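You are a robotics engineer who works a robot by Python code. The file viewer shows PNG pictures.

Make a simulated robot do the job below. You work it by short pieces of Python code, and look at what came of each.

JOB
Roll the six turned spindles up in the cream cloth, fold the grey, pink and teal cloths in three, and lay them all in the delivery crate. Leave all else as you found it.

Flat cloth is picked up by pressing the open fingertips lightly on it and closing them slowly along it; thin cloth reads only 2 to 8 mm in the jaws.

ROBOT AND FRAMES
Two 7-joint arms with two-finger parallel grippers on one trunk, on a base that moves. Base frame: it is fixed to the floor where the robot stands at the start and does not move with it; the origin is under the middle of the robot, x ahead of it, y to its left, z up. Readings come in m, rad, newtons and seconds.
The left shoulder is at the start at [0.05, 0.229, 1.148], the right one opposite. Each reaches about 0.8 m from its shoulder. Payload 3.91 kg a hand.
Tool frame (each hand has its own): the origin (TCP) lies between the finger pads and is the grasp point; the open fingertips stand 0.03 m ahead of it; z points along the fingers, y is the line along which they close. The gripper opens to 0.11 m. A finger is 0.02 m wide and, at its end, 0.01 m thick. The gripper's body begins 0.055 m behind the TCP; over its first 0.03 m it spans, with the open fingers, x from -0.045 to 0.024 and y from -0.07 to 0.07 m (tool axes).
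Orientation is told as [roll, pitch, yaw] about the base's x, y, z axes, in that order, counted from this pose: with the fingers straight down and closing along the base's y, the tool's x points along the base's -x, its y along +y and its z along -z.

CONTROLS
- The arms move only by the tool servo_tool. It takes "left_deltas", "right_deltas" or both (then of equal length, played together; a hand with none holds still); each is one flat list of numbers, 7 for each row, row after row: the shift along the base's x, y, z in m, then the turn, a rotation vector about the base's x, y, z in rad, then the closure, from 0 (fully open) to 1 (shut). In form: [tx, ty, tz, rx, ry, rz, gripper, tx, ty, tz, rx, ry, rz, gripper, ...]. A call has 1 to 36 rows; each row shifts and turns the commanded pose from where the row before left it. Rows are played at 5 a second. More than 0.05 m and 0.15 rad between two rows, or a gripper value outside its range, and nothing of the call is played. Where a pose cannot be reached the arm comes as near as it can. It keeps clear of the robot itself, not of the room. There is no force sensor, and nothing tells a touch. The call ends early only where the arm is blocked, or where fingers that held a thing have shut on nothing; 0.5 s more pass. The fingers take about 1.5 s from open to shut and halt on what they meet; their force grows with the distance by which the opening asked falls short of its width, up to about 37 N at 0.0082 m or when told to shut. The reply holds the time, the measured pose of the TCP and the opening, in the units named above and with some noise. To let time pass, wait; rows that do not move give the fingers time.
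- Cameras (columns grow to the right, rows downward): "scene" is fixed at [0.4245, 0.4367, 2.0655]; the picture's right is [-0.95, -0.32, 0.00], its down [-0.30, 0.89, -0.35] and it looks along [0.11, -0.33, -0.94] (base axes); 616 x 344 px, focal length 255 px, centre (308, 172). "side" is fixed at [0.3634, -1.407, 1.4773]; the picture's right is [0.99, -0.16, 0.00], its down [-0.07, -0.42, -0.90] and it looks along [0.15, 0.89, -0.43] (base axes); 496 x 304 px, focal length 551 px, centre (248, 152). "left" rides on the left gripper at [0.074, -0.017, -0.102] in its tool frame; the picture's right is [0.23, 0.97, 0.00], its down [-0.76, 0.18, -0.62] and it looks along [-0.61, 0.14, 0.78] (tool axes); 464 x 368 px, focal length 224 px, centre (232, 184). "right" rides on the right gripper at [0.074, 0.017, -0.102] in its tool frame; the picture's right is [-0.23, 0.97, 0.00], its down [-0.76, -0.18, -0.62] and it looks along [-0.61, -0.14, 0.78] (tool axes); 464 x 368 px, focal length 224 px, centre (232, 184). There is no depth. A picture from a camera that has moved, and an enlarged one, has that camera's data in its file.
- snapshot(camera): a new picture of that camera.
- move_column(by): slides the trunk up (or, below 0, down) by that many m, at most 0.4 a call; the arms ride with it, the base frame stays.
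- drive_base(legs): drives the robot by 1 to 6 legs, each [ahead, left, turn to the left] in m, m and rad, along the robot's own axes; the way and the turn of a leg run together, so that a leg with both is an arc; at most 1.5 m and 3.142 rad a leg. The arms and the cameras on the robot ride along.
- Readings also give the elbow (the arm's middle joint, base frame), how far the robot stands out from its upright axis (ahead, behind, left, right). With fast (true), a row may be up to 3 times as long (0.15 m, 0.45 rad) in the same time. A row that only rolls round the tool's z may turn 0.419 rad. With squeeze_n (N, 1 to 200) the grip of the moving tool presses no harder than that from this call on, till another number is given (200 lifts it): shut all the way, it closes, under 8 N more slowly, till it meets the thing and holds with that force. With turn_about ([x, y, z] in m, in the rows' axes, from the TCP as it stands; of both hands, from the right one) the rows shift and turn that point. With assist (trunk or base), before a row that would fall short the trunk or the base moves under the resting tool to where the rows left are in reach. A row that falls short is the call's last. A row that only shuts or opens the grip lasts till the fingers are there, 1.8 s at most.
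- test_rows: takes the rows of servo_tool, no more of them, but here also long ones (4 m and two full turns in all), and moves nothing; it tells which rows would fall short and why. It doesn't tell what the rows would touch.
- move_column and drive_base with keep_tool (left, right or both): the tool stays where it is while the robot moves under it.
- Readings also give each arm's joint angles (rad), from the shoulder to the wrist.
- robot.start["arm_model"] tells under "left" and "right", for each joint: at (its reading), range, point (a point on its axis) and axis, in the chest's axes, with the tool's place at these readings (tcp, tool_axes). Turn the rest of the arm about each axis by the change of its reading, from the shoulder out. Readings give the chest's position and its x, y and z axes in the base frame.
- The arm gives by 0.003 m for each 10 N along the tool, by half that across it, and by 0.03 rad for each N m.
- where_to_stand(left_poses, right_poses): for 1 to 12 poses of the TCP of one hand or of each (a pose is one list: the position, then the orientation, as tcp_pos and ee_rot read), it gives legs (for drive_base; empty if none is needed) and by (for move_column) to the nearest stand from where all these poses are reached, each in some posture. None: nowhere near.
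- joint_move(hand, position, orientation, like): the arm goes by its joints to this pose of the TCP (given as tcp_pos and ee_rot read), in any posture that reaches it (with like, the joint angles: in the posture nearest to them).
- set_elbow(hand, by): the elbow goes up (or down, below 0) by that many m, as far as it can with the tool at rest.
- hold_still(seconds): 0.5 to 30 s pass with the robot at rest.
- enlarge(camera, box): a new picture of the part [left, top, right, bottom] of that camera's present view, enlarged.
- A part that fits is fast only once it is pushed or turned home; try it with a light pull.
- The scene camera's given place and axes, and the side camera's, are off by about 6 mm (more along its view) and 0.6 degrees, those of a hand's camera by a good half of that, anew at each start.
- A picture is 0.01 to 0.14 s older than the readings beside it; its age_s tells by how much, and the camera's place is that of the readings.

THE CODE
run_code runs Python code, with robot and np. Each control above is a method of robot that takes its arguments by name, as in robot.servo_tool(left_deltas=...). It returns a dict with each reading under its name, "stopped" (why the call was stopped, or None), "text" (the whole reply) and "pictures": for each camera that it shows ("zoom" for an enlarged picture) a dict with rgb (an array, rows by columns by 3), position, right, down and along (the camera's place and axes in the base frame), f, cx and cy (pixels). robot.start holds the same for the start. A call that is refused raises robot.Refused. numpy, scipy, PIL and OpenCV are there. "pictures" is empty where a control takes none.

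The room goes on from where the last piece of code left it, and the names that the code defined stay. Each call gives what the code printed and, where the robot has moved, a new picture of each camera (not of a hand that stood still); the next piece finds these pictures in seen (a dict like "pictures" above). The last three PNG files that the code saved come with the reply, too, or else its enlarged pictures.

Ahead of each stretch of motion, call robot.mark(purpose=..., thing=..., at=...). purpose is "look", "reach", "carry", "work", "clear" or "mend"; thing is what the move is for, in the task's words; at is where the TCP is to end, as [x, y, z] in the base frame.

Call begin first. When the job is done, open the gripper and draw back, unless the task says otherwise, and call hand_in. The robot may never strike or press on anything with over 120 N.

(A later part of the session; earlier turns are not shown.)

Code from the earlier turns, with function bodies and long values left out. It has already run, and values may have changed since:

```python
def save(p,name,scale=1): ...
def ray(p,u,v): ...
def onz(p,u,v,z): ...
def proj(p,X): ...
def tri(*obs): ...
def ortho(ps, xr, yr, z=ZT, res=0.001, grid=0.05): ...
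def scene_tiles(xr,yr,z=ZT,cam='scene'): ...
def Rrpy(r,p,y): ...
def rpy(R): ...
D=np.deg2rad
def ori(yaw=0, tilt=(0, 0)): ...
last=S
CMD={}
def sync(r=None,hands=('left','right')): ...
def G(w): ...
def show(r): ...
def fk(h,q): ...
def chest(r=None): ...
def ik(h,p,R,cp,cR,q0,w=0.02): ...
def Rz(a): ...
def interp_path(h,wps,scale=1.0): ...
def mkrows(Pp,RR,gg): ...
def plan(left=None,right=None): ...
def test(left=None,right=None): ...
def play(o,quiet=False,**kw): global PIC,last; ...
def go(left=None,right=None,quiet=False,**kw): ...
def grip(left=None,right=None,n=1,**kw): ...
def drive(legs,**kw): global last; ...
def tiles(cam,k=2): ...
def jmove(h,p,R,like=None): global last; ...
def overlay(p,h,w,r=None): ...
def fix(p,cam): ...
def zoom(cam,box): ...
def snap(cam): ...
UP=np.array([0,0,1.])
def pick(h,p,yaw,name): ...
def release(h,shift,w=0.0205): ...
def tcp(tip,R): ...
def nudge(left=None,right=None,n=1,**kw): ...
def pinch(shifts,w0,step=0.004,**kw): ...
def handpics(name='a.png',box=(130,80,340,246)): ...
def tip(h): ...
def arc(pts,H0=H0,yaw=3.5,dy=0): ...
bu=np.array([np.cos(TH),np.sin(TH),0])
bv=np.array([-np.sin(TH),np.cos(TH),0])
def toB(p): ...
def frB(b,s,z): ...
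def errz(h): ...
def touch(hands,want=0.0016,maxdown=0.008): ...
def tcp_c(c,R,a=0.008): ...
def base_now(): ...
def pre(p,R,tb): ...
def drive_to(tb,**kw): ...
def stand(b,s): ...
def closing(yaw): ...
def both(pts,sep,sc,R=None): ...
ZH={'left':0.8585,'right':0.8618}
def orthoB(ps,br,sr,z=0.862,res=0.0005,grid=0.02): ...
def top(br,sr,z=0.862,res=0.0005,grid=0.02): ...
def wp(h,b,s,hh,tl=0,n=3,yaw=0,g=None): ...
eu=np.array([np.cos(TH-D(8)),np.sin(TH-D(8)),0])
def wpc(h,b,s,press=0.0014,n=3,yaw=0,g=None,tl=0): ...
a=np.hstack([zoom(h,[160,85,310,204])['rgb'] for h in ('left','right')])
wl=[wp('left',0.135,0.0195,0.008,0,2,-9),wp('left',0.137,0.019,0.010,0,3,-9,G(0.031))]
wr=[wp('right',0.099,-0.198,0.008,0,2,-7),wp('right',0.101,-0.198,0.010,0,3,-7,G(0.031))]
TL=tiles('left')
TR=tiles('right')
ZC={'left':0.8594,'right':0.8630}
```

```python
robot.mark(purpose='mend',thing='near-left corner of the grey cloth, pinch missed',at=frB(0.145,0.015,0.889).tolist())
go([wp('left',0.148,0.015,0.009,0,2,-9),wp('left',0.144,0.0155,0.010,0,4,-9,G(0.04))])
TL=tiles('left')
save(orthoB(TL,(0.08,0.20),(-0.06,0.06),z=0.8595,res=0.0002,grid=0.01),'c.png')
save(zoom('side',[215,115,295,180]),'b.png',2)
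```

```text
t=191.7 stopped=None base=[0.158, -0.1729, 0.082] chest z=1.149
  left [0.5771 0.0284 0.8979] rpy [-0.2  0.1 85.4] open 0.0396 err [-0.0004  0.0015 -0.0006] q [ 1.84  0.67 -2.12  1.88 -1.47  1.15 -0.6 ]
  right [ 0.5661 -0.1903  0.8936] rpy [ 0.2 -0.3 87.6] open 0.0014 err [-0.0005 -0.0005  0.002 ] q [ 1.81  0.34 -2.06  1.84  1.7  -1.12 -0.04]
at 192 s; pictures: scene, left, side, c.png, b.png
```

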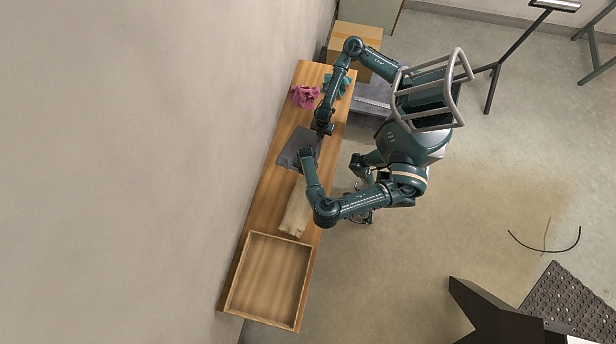

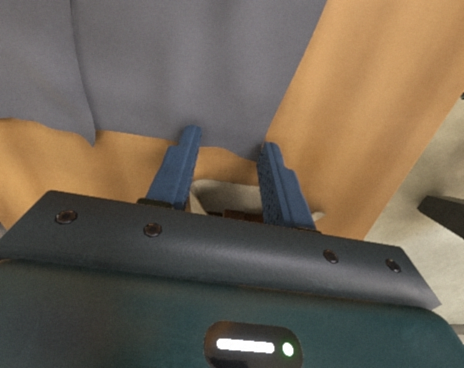

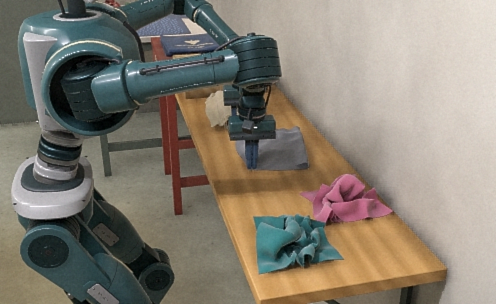

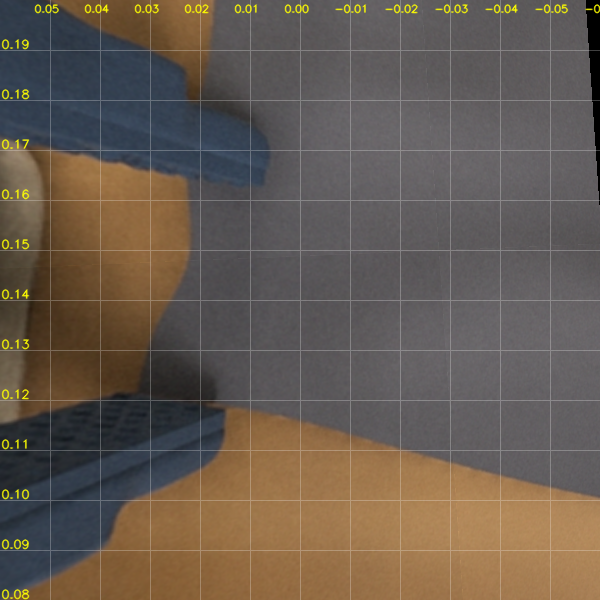

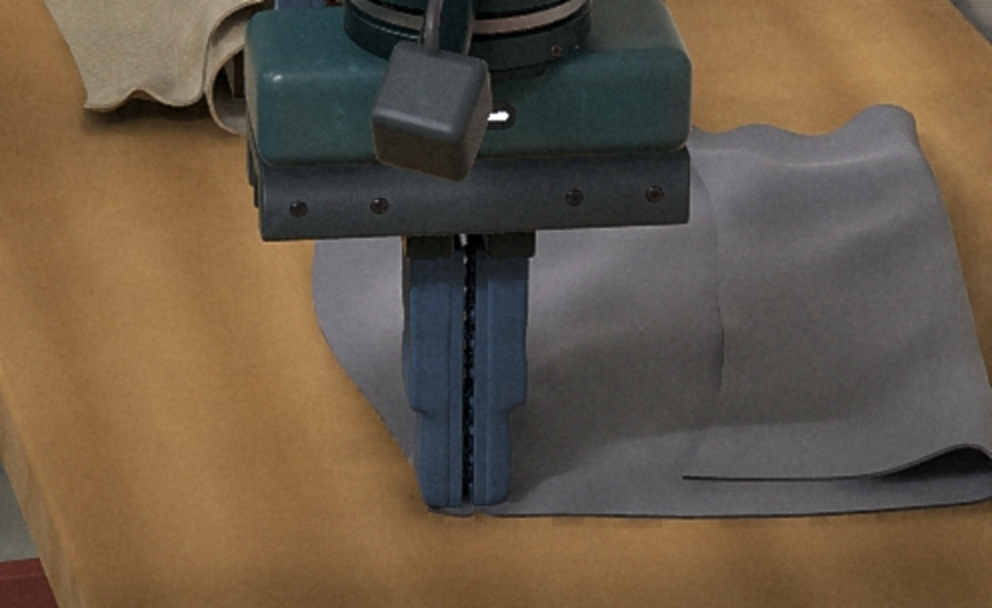

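```python
go([wpc('left',0.146,0.011,yaw=-9)],quiet=True)
touch(['left'])
r=pinch({'left':0.015*eu},0.040,step=0.0033)
save(np.hstack([zoom(h,[160,85,310,204])['rgb'] for h in ('left','right')]),'a.png')
```

```text
left give 0.0016 lowest tip z 0.8596 at [0.5792 0.0242]
t=195.5 stopped=None base=[0.158, -0.1729, 0.082] chest z=1.149
  left [0.5933 0.0223 0.8895] rpy [-0.1  0.2 85.4] open 0.0025 err [-0.0015  0.0006  0.0015] q [ 1.81  0.62 -2.1   1.8  -1.46  1.14 -0.63]
  right [ 0.5661 -0.1903  0.8936] rpy [ 0.1 -0.3 87.6] open 0.0014 err [-0.0005 -0.0005  0.002 ] q [ 1.81  0.34 -2.06  1.84  1.7  -1.12 -0.04]
at 196 s; pictures: scene, left, side, a.png
```

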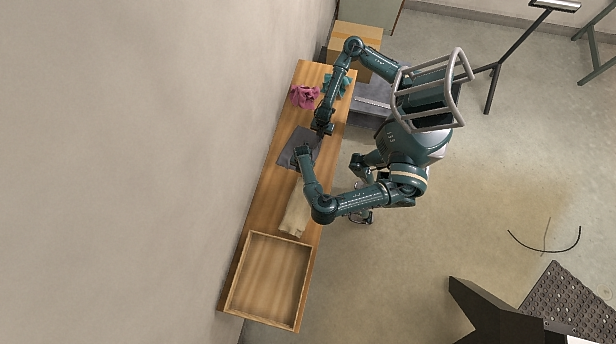

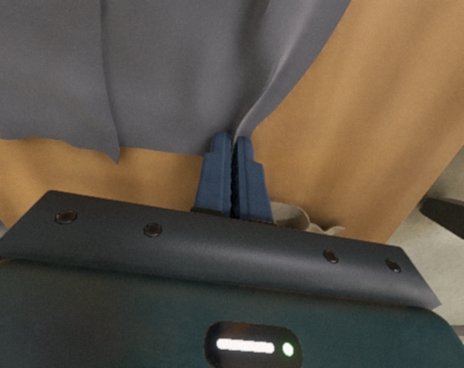

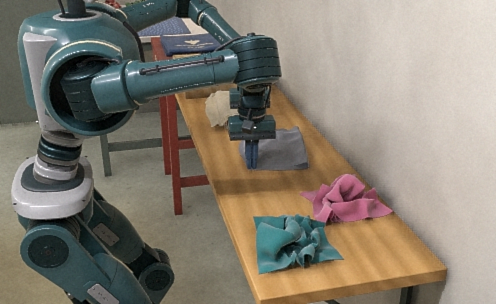

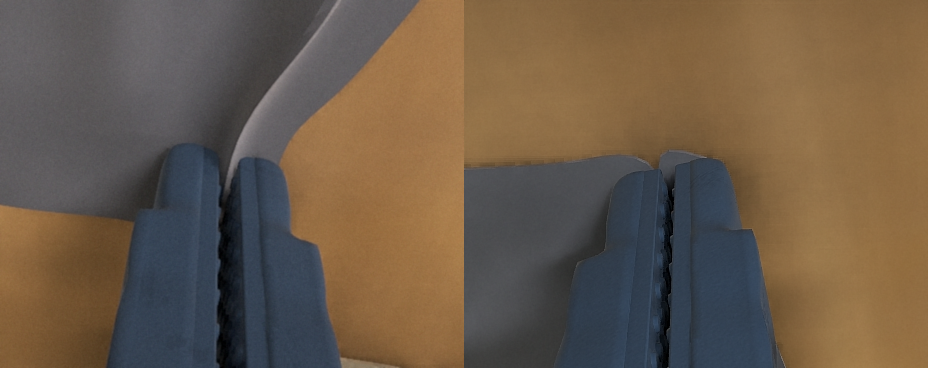

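```python
wl=[wp('left',0.172,0.007,0.026,0,3,-9),wp('left',0.205,0.003,0.042,-3,3,-9),wp('left',0.240,-0.002,0.034,-6,3,-9),wp('left',0.262,-0.005,0.014,-9,3,-9)]
wr=[wp('right',0.127,-0.201,0.028,-3,3,-7),wp('right',0.160,-0.205,0.045,-9,3,-8),wp('right',0.197,-0.211,0.036,-15,3,-9),wp('right',0.220,-0.215,0.014,-19,3,-9)]
robot.mark(purpose='work',thing='grey cloth, near third folded over',at=wr[-1]['p'].tolist())
t=test(wl,wr); assert 'every row' in t['text']
go(wl,wr)
save(top((0.08,0.36),(-0.30,0.08)),'a.png')
save(zoom('side',[235,105,335,185]),'b.png',2)
handpics('c.png',box=(60,0,400,270))
```

```text
12 rows: every row is in reach
t=198.4 stopped=None base=[0.158, -0.1729, 0.082] chest z=1.148
  left [0.7003 0.0173 0.9015] rpy [ 8.9  1.6 85.6] open 0.0025 err [-0.0011  0.0011 -0.0006] q [ 1.67  0.33 -2.    1.08 -1.19  1.4  -1.08]
  right [ 0.6807 -0.1965  0.9037] rpy [18.7  3.  86.1] open 0.0014 err [-0.0006 -0.0004 -0.0005] q [ 1.62  0.15 -1.94  0.97  2.05 -1.55 -0.66]
at 198 s; pictures: scene, right, left, side, a.png, b.png, c.png
```

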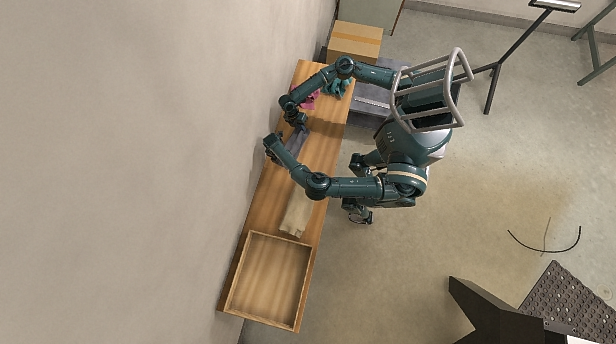

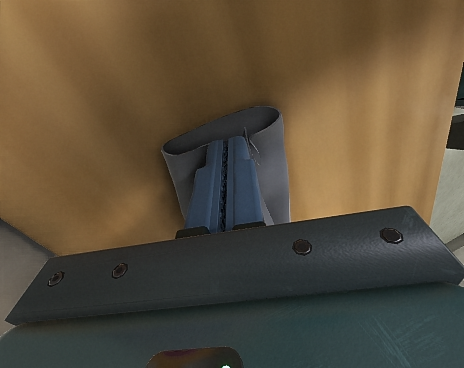

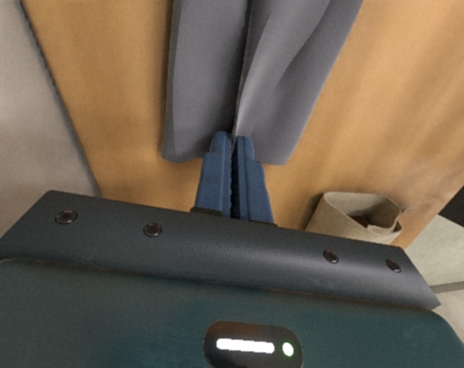

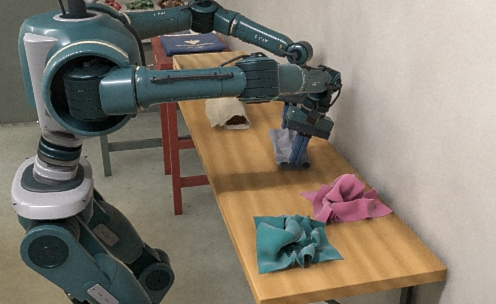

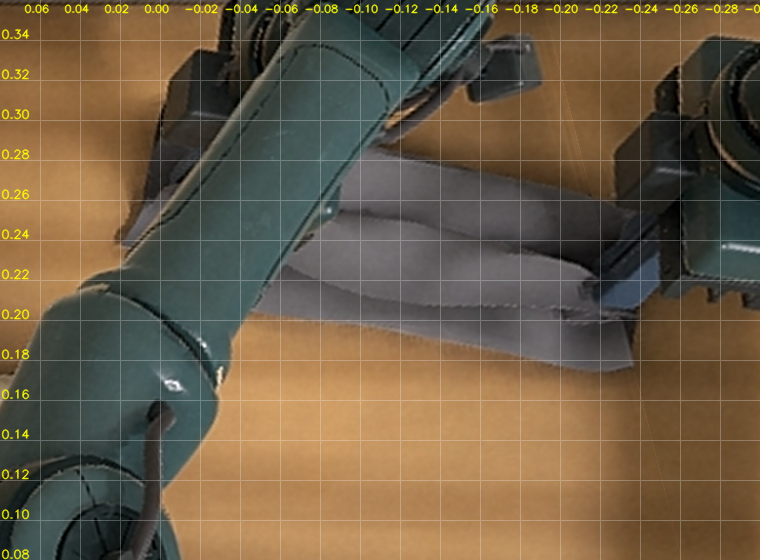

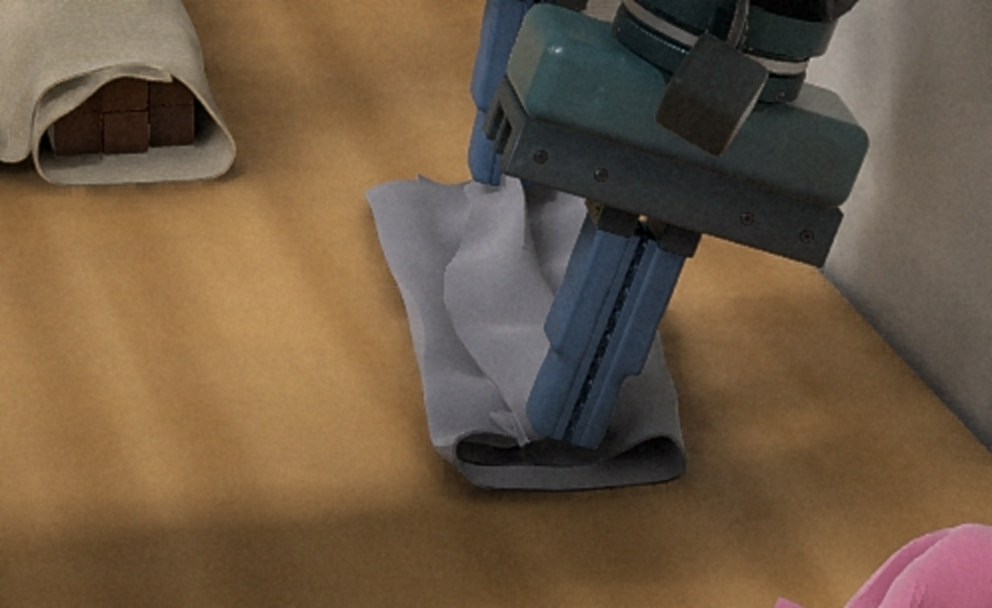

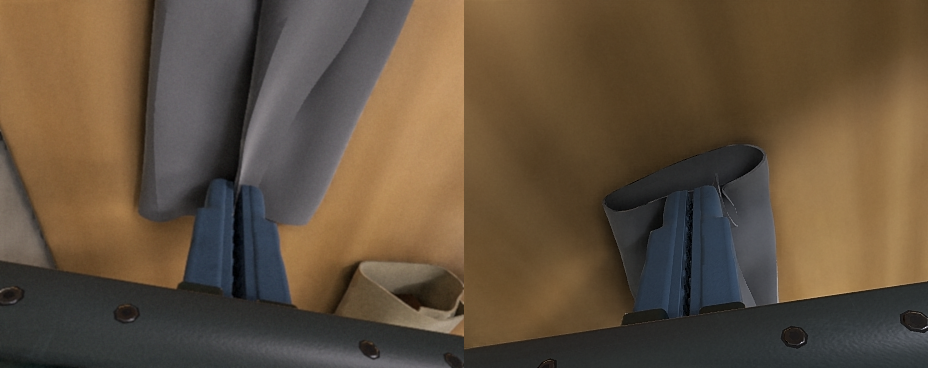

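```python
wl=[wp('left',0.267,-0.005,0.018,-7,3,-9,G(0.016)),wp('left',0.270,-0.005,0.07,0,4,-9,G(0.02))]
wr=[wp('right',0.227,-0.216,0.018,-17,3,-9,G(0.016)),wp('right',0.242,-0.218,0.07,-5,4,-9,G(0.02))]
robot.mark(purpose='clear',thing='folded grey cloth',at=wr[-1]['p'].tolist())
go(wl,wr)
save(top((0.08,0.36),(-0.30,0.08)),'a.png')
save(zoom('side',[235,105,335,185]),'b.png',2)
handpics('c.png',box=(60,0,400,270))
```

```text
t=200.3 stopped=None base=[0.158, -0.1729, 0.082] chest z=1.147
  left [0.7042 0.017  0.9583] rpy [ 0.2 -0.1 85.5] open 0.0202 err [-0.0005  0.0005 -0.0002] q [ 1.81  0.41 -1.98  1.26 -1.26  1.35 -0.96]
  right [ 0.6962 -0.199   0.9616] rpy [ 4.7  0.7 85.7] open 0.0202 err [-0.0002 -0.0011 -0.0001] q [ 1.8   0.25 -1.95  1.22  1.96 -1.41 -0.53]
at 200 s; pictures: scene, right, left, side, a.png, b.png, c.png
```

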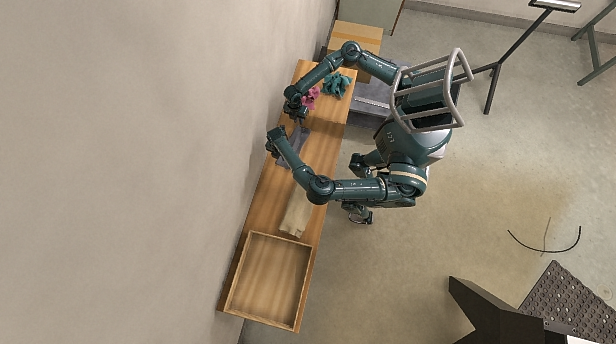

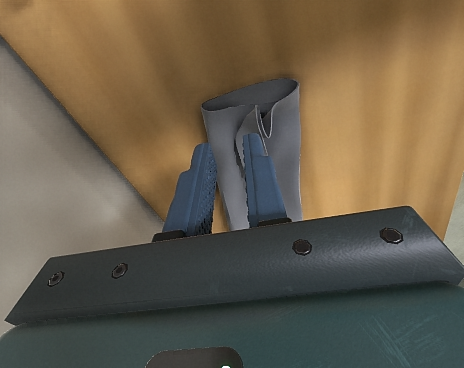

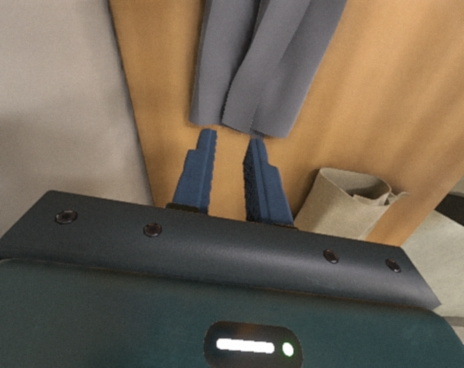

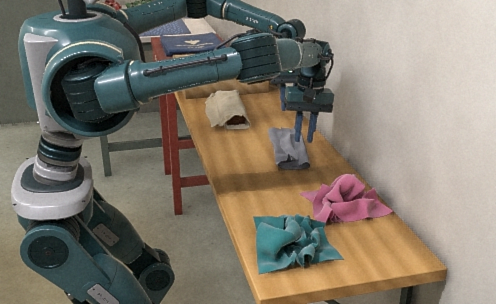

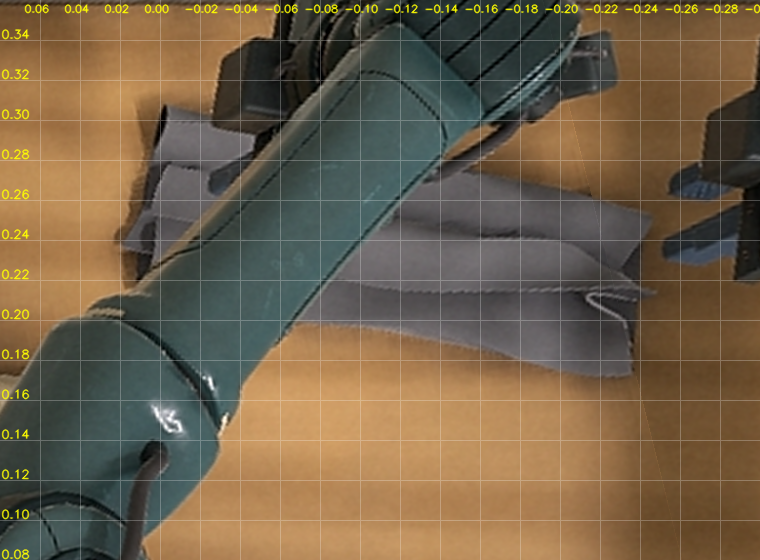

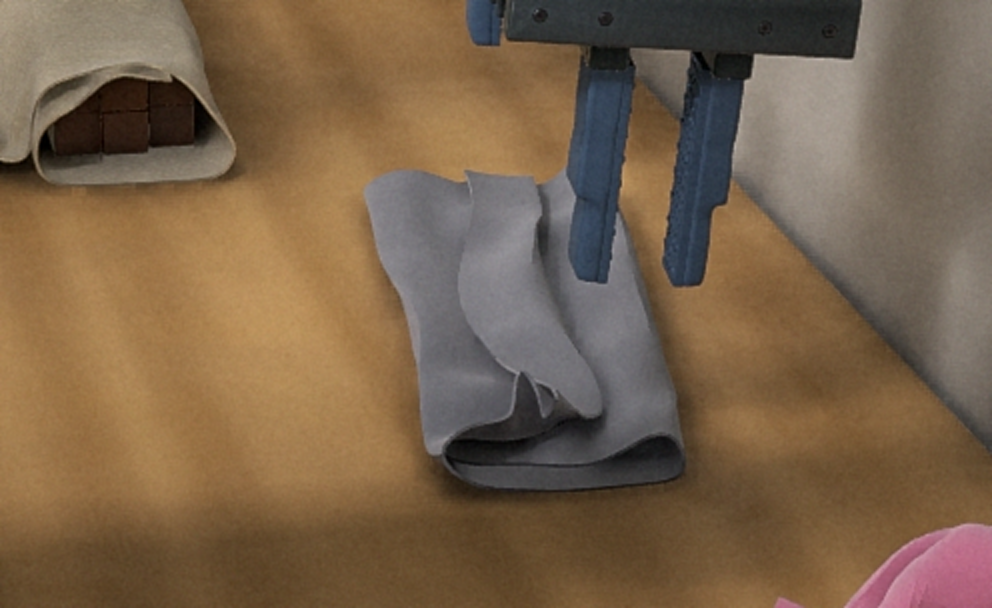

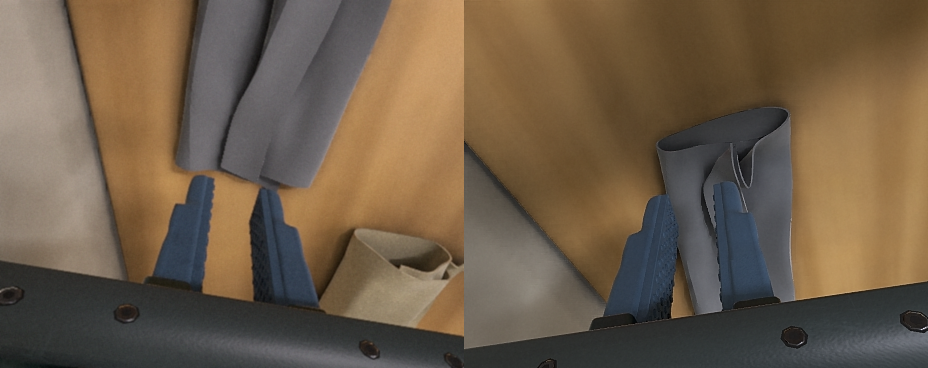

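```python
show(last)
zs=zoom('side',[258,118,322,176]); save(zs,'a.png',3)
zl=zoom('left',[170,10,350,153]); save(zl,'b.png',2)
zr=zoom('right',[185,65,325,176]); save(zr,'c.png',2)
```

```text
t=200.3 stopped=None base=[0.158, -0.1729, 0.082] chest z=1.147
  left [0.7042 0.017  0.9583] rpy [ 0.2 -0.1 85.5] open 0.0202 err [-0.0005  0.0005 -0.0002] q [ 1.81  0.41 -1.98  1.26 -1.26  1.35 -0.96]
  right [ 0.6962 -0.199   0.9616] rpy [ 4.7  0.7 85.7] open 0.0202 err [-0.0002 -0.0011 -0.0001] q [ 1.8   0.25 -1.95  1.22  1.96 -1.41 -0.53]
at 200 s; pictures: a.png, b.png, c.png
```

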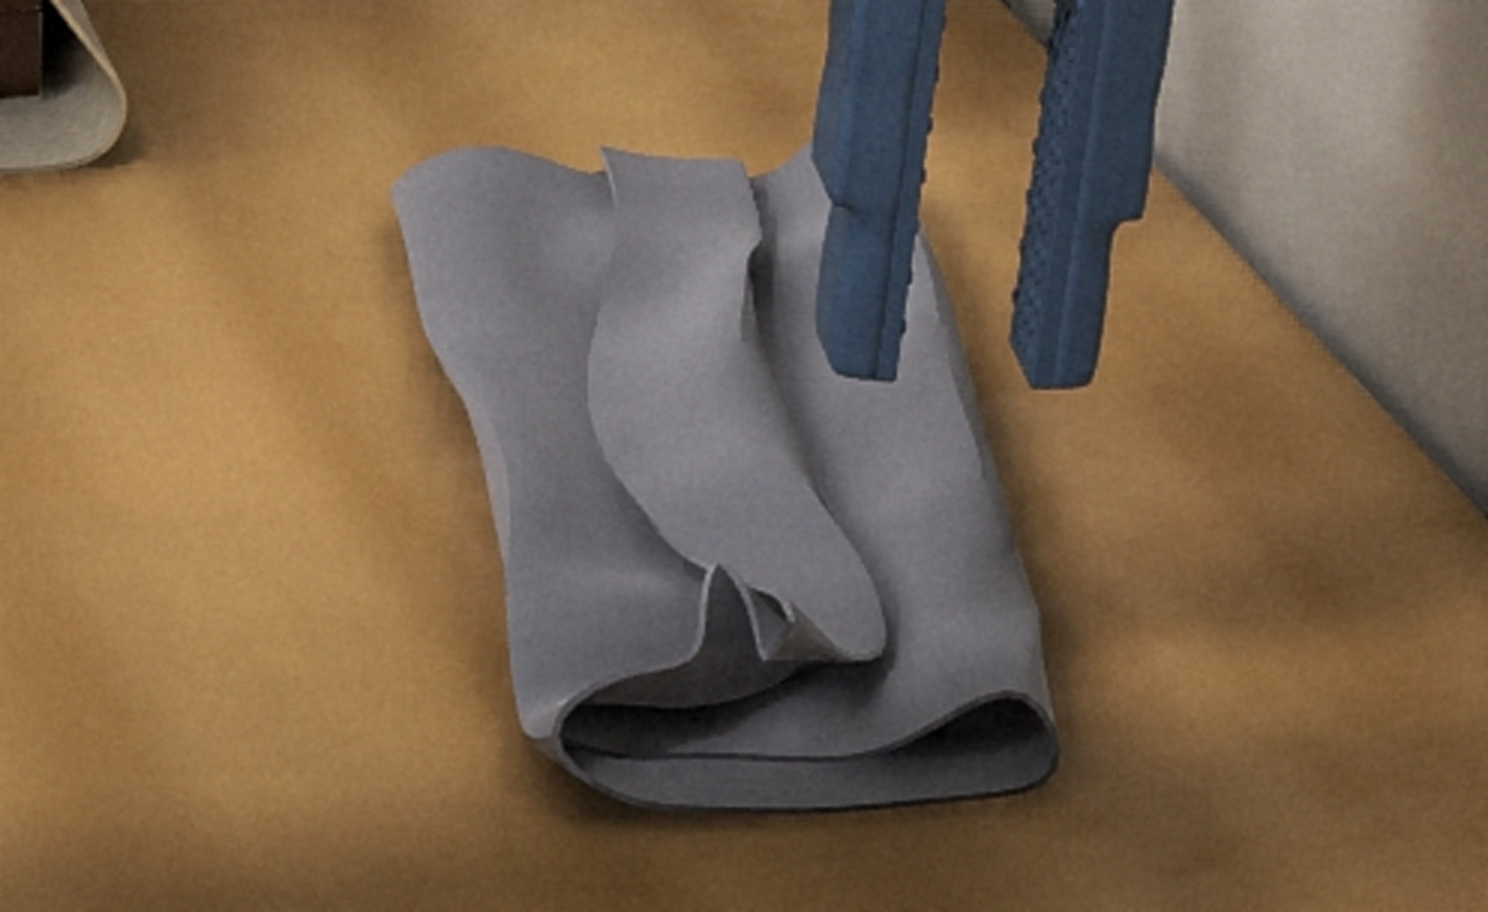

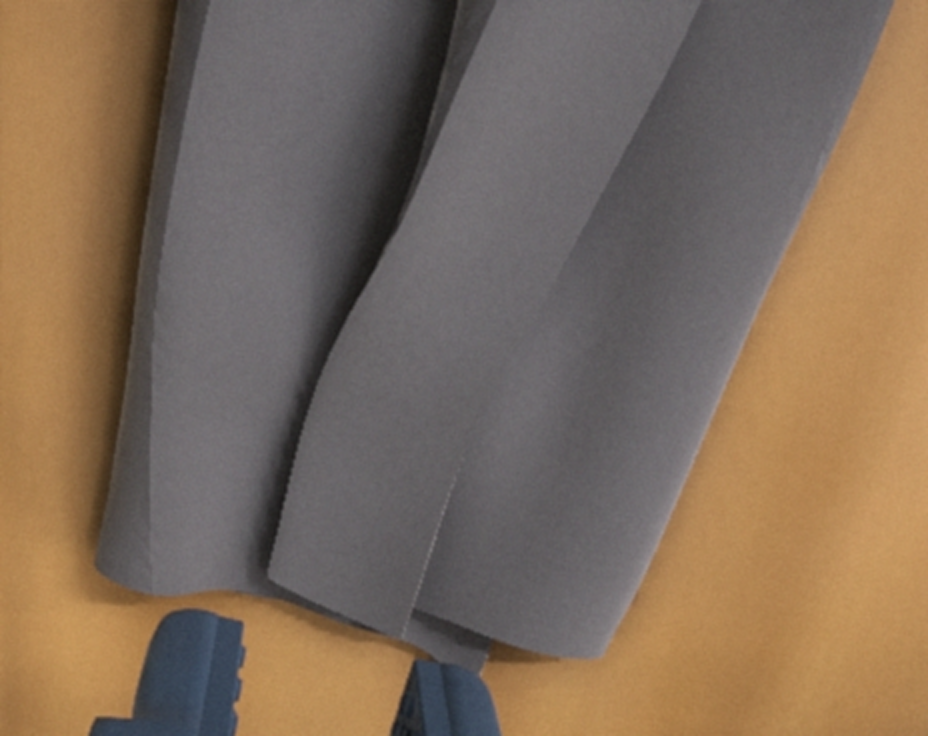

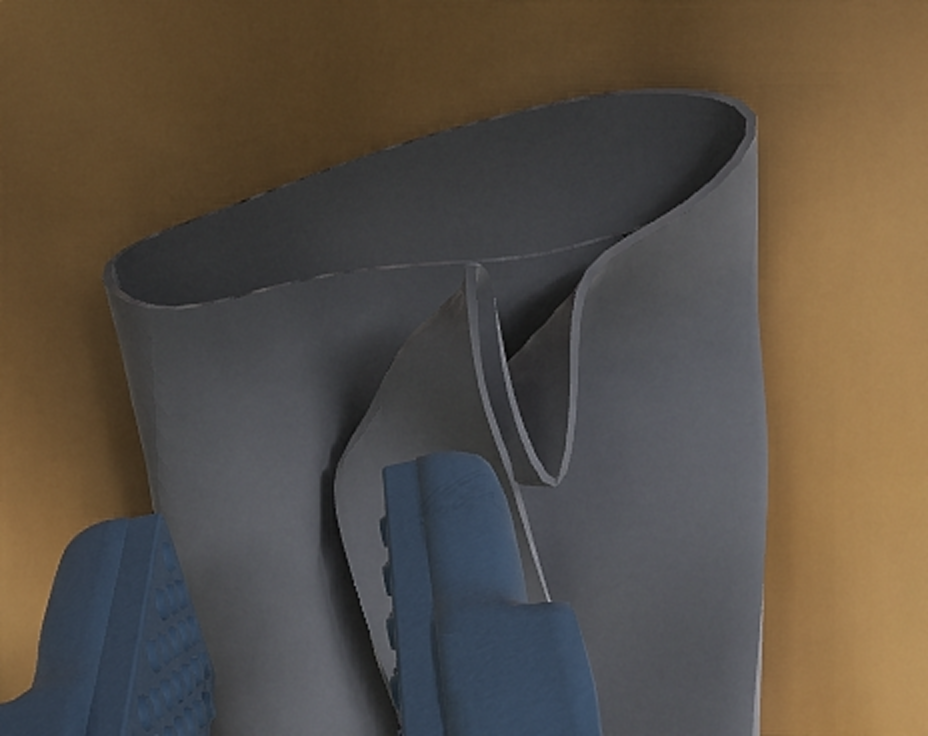

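```python
R=Rrpy(*last['right_ee_rot']); t=np.array(last['right_tcp_pos'])
pr_=[proj(zs,t+R@np.array([0.01,sy*0.0108,0.03])) for sy in (1,-1)]
obs=[np.array([895,380])/3,np.array([1033,388])/3]
print(pr_,obs)
d=(np.mean(obs,0)-np.mean(pr_,0))/zs['f']; print('side offset (rad)',d)
SIDE_D=d
def sfix(p):
    q=dict(p); q['cx']=p['cx']+SIDE_D[0]*p['f']; q['cy']=p['cy']+SIDE_D[1]*p['f']; return q
q=sfix(zs)
for name,a,p2,b in [('L hem corner',(603,149),zl,(402,637)),('L hem fold',(745,165),zl,(269,578)),('L near fold',(393,190),zl,(606,650)),
   ('R corner tip',(763,660),zr,(472,265)),('R ridge top',(718,565),zr,(555,485)),('R ridge foot',(697,660),zr,(585,280)),('R near fold',(556,740),zr,(755,115)),('R far fold',(1057,755),zr,(106,270)),('R hem fold',(885,645),zr,(337,465))]:
    X,e=tri((q,a[0]/3,a[1]/3),(p2,b[0]/2,b[1]/2)); print(name,toB(X),e)
```

```text
[array([289.8359, 107.6353]), array([335.2179, 109.5138])] [array([298.3333, 126.6667]), array([344.3333, 129.3333])]
side offset (rad) [0.003  0.0067]
L hem corner [0.2529 0.0087 0.8761] [0.0017, 0.0017]
L hem fold [0.2771 0.0005 0.8737] [0.0021, 0.0021]
L near fold [0.2145 0.0115 0.8707] [0.0012, 0.0012]
R corner tip [ 0.212  -0.2238  0.8846] [0.0012, 0.0012]
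R ridge top [ 0.2124 -0.1941  0.888 ] [0.0002, 0.0002]
R ridge foot [ 0.2013 -0.2169  0.8832] [0.0008, 0.0008]
R near fold [ 0.1757 -0.225   0.8761] [0.0008, 0.0008]
R far fold [ 0.2561 -0.2373  0.8695] [0.0004, 0.0004]
R hem fold [ 0.2386 -0.2022  0.8745] [0.0, 0.0]
at 200 s; pictures: none, as the robot has not moved
```

```python
def wpn(h,bn,s,hn,tl,w,n=3,yaw=0):
    return wp(h,bn+w/2*np.cos(D(tl)),s,hn+w/2*np.sin(D(tl)),tl,n,yaw,G(w))
wl=[wpn('left',0.236,-0.001,0.035,18,0.028,4,-12),wpn('left',0.241,-0.002,0.009,18,0.028,4,-12)]
wr=[wpn('right',0.197,-0.212,0.04,16,0.028,4,-3),wpn('right',0.201,-0.212,0.013,16,0.028,4,-3)]
robot.mark(purpose='mend',thing='turned-back hem of the grey cloth',at=wr[-1]['p'].tolist())
t=test(wl,wr); assert 'every row' in t['text']
go(wl,wr)
handpics('a.png',box=(150,75,320,210)); save(zoom('side',[258,118,322,176]),'b.png',2)
```

```text
8 rows: every row is in reach
t=202.6 stopped=None base=[0.158, -0.1729, 0.082] chest z=1.148
  left [0.6788 0.0178 0.8994] rpy [-17.5  -3.6  83.3] open 0.0281 err [-0.0008  0.0003 -0.001 ] q [ 1.83  0.53 -2.15  1.68 -1.7   0.98 -0.58]
  right [ 0.6574 -0.1957  0.9074] rpy [-16.2  -0.8  91.7] open 0.0281 err [-0.0002 -0.0008 -0.0001] q [ 1.86  0.33 -2.12  1.72  1.49 -1.03 -0.1 ]
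at 203 s; pictures: scene, right, left, side, a.png, b.png
```

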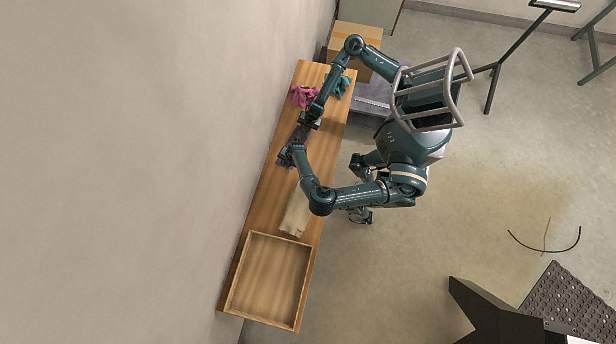

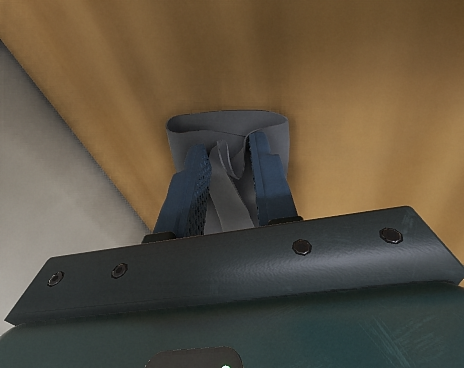

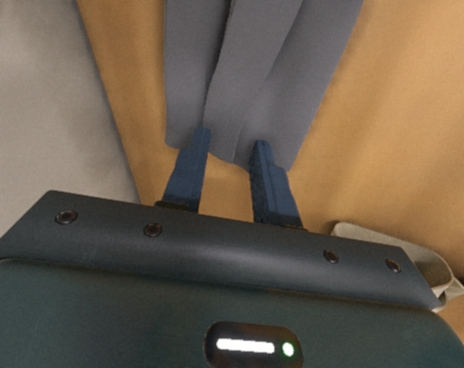

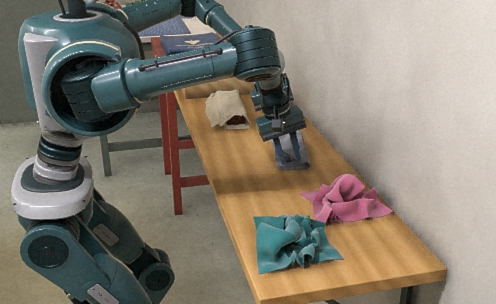

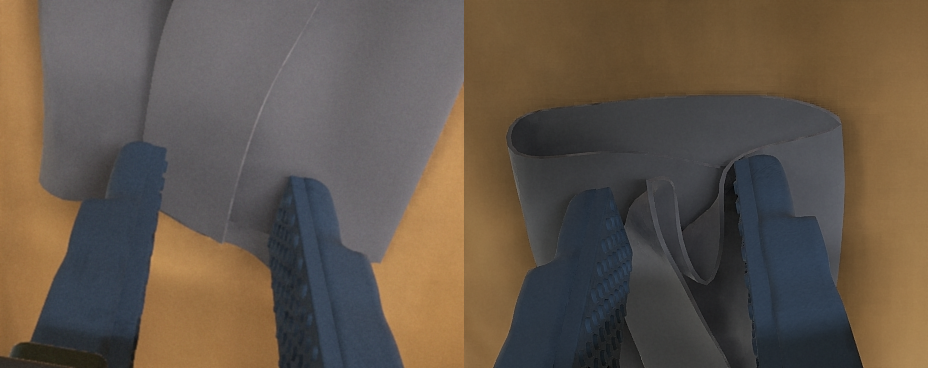

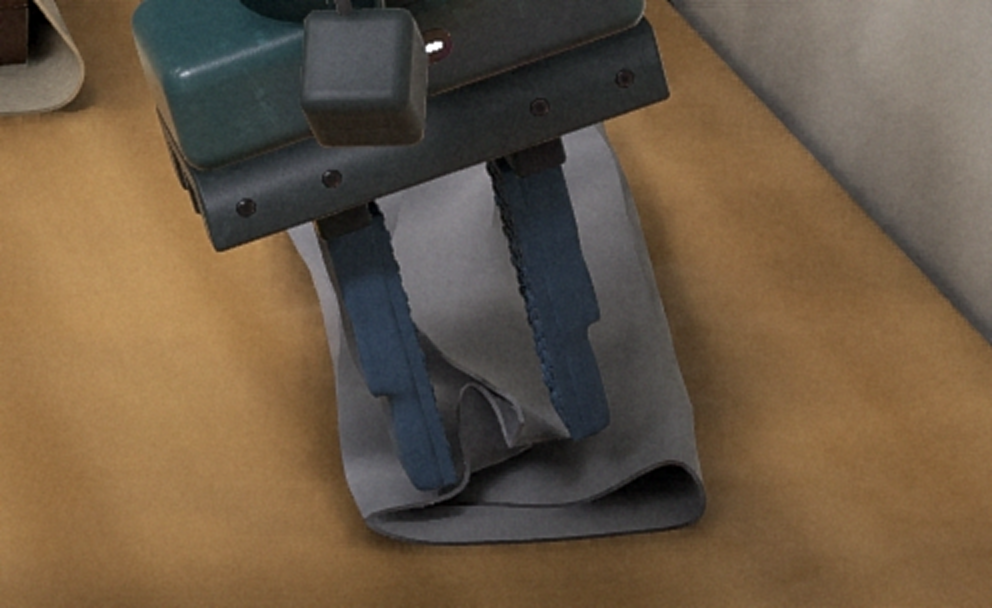

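```python
wr=[wpn('right',0.199,-0.207,0.032,16,0.028,3,-3),wpn('right',0.198,-0.180,0.030,16,0.028,3,-3),wpn('right',0.202,-0.175,0.009,18,0.028,3,-3)]
t=test(right=wr); assert 'every row' in t['text']
go(right=wr)
handpics('a.png',box=(150,75,320,210)); save(zoom('side',[258,118,322,176]),'b.png',2)
```

```text
9 rows: every row is in reach
t=204.9 stopped=None base=[0.158, -0.1729, 0.082] chest z=1.148
  left [0.6788 0.0178 0.8996] rpy [-17.5  -3.6  83.3] open 0.0281 err [-0.0008  0.0003 -0.0008] q [ 1.83  0.53 -2.15  1.68 -1.7   0.98 -0.58]
  right [ 0.6547 -0.1594  0.9029] rpy [-18.   -1.2  91.7] open 0.0281 err [ 0.0002 -0.0013 -0.0008] q [ 1.84  0.22 -2.11  1.66  1.46 -1.03 -0.03]
at 205 s; pictures: scene, right, side, a.png, b.png
```

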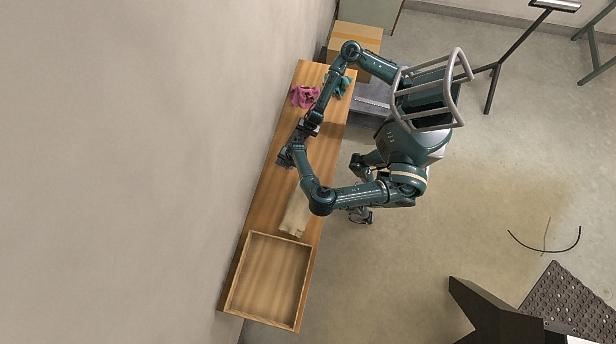

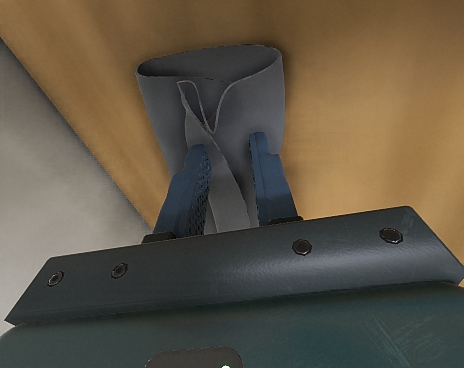

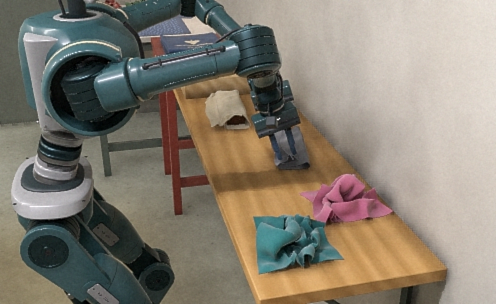

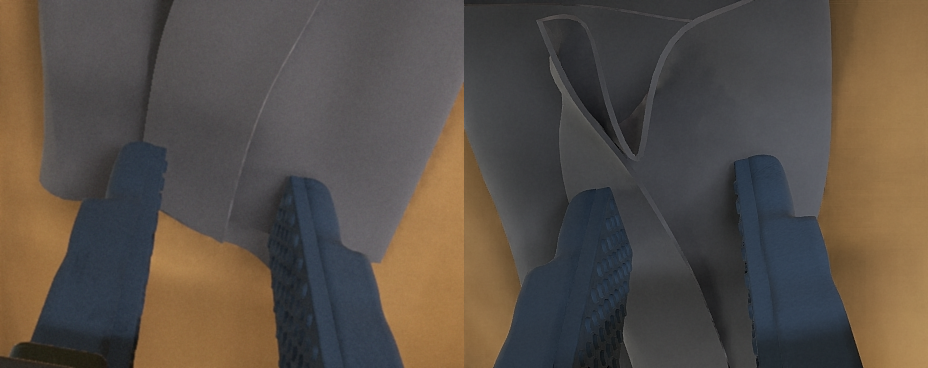

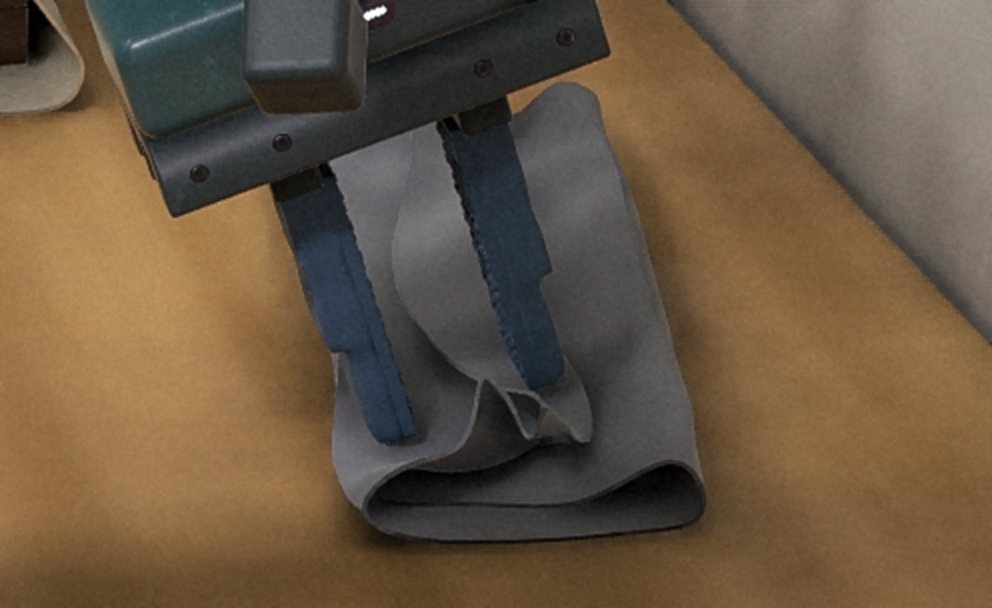

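```python
r=pinch({'left':0.0125*bu-0.0025*bv-0.003*UP,'right':0.015*bu-0.003*UP},0.028)
handpics('a.png',box=(150,75,320,210))
if r['left_opening']>0.0008 and r['right_opening']>0.0008:
    wl=[wp('left',0.272,-0.005,0.026,12,3,-11),wp('left',0.286,-0.007,0.022,5,3,-10)]
    wr=[wp('right',0.240,-0.177,0.026,5,3,-6),wp('right',0.256,-0.180,0.020,-8,3,-9)]
    t=test(wl,wr); assert 'every row' in t['text']
    go(wl,wr)
handpics('c.png',box=(100,20,380,240)); save(zoom('side',[258,118,322,176]),'b.png',2)
```

```text
t=206.9 stopped=None base=[0.158, -0.1729, 0.082] chest z=1.147
  left [0.6912 0.0163 0.8972] rpy [-17.4  -3.5  82.8] open 0.0018 err [-0.0011  0.0003 -0.0002] q [ 1.81  0.51 -2.13  1.61 -1.67  0.97 -0.63]
  right [ 0.6694 -0.1577  0.9012] rpy [-17.9  -1.2  91.7] open 0.0022 err [-0.0001 -0.0008  0.0005] q [ 1.83  0.21 -2.12  1.6   1.49 -1.01 -0.08]
6 rows: every row is in reach
t=208.6 stopped=None base=[0.158, -0.1729, 0.082] chest z=1.147
  left [0.7164 0.0154 0.9105] rpy [-4.8 -0.8 84.7] open 0.0018 err [-0.0018 -0.0002  0.0001] q [ 1.74  0.4  -2.03  1.27 -1.35  1.19 -0.93]
  right [ 0.7083 -0.1596  0.911 ] rpy [ 8.   1.1 85.7] open 0.0022 err [-0.0006 -0.0009 -0.0005] q [ 1.65  0.07 -1.94  0.93  1.96 -1.43 -0.62]
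at 209 s; pictures: scene, right, left, side, a.png, c.png, b.png
```

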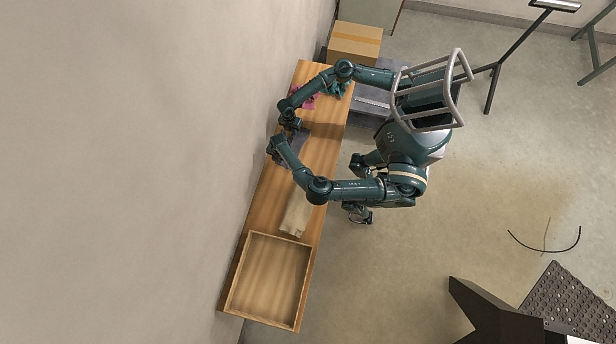

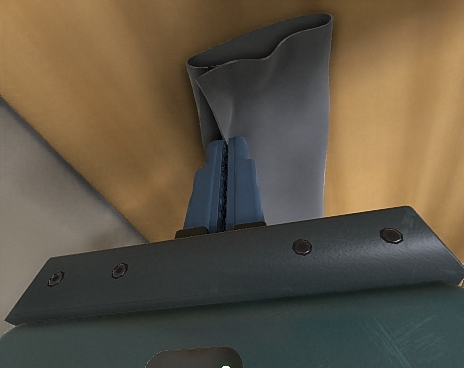

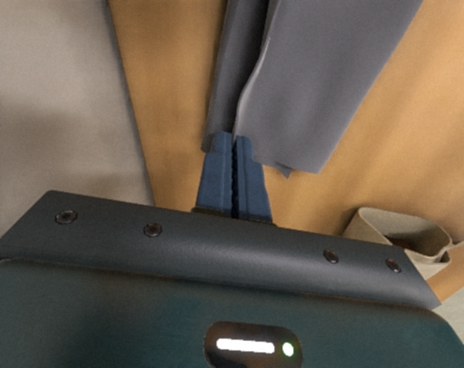

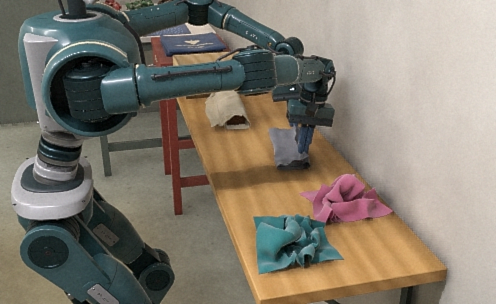

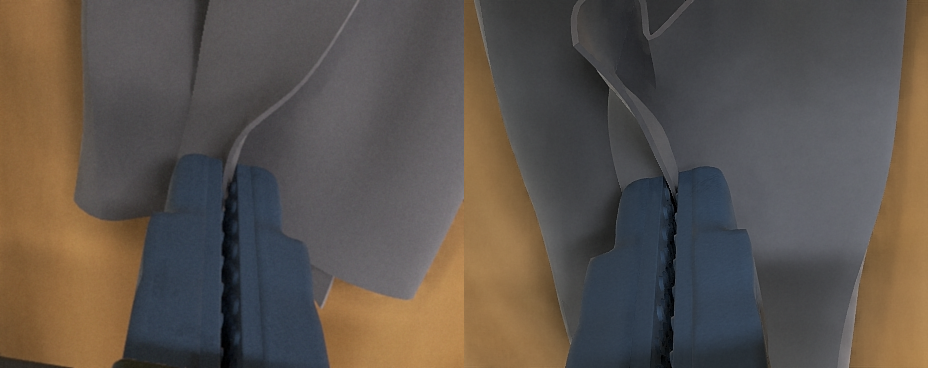

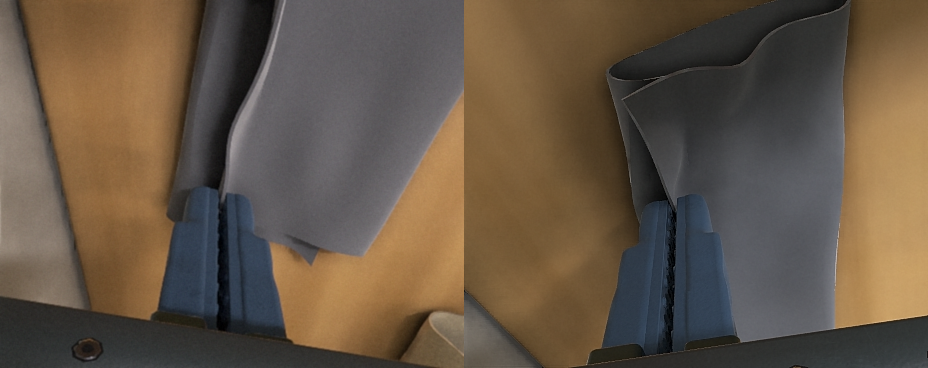

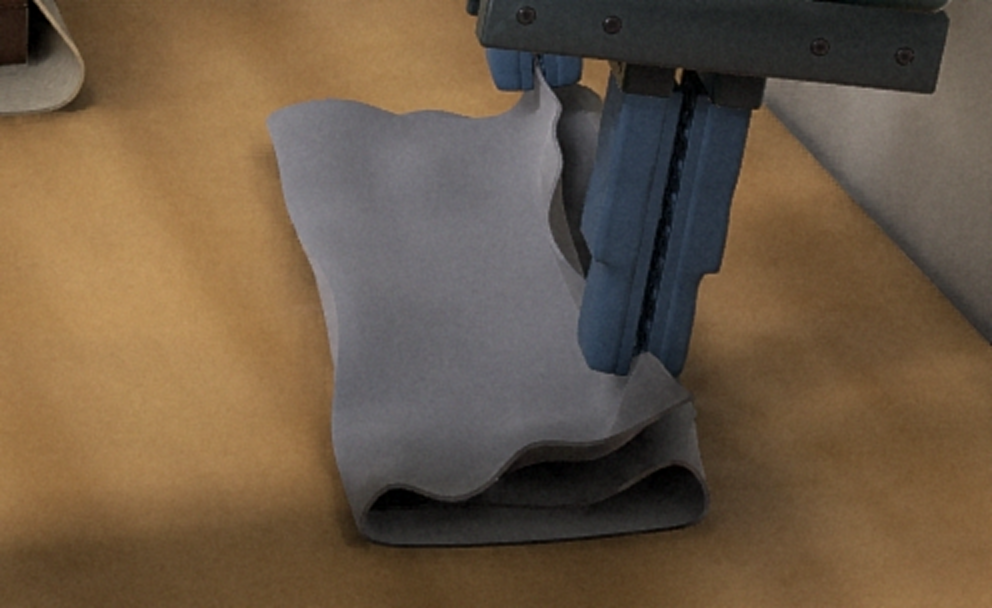

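```python
wl=[wp('left',0.288,-0.007,0.016,8,2,-10),wp('left',0.289,-0.007,0.018,9,3,-10,G(0.013)),wp('left',0.27,-0.007,0.075,8,4,-8,G(0.024))]
wr=[wp('right',0.260,-0.180,0.015,-8,2,-9),wp('right',0.265,-0.181,0.017,-6,3,-9,G(0.013)),wp('right',0.262,-0.20,0.075,0,4,-6,G(0.024))]
robot.mark(purpose='clear',thing='folded grey cloth',at=wr[-1]['p'].tolist())
go(wl,wr)
handpics('c.png',box=(60,0,400,270)); save(zoom('side',[258,118,322,176]),'b.png',2)
save(top((0.16,0.37),(-0.53,-0.30),res=0.0003),'a.png')
```

```text
t=210.9 stopped=None base=[0.158, -0.1729, 0.082] chest z=1.149
  left [0.6993 0.0148 0.9632] rpy [-8.  -1.  86.5] open 0.0245 err [-0.0014  0.0006 -0.    ] q [ 1.88  0.47 -2.04  1.44 -1.36  1.21 -0.82]
  right [ 0.712  -0.1793  0.9665] rpy [-0.1 -0.1 88.6] open 0.0238 err [-0.0003 -0.0008 -0.0003] q [ 1.8   0.2  -1.94  1.17  1.91 -1.36 -0.56]
at 211 s; pictures: scene, right, left, side, c.png, b.png, a.png
```

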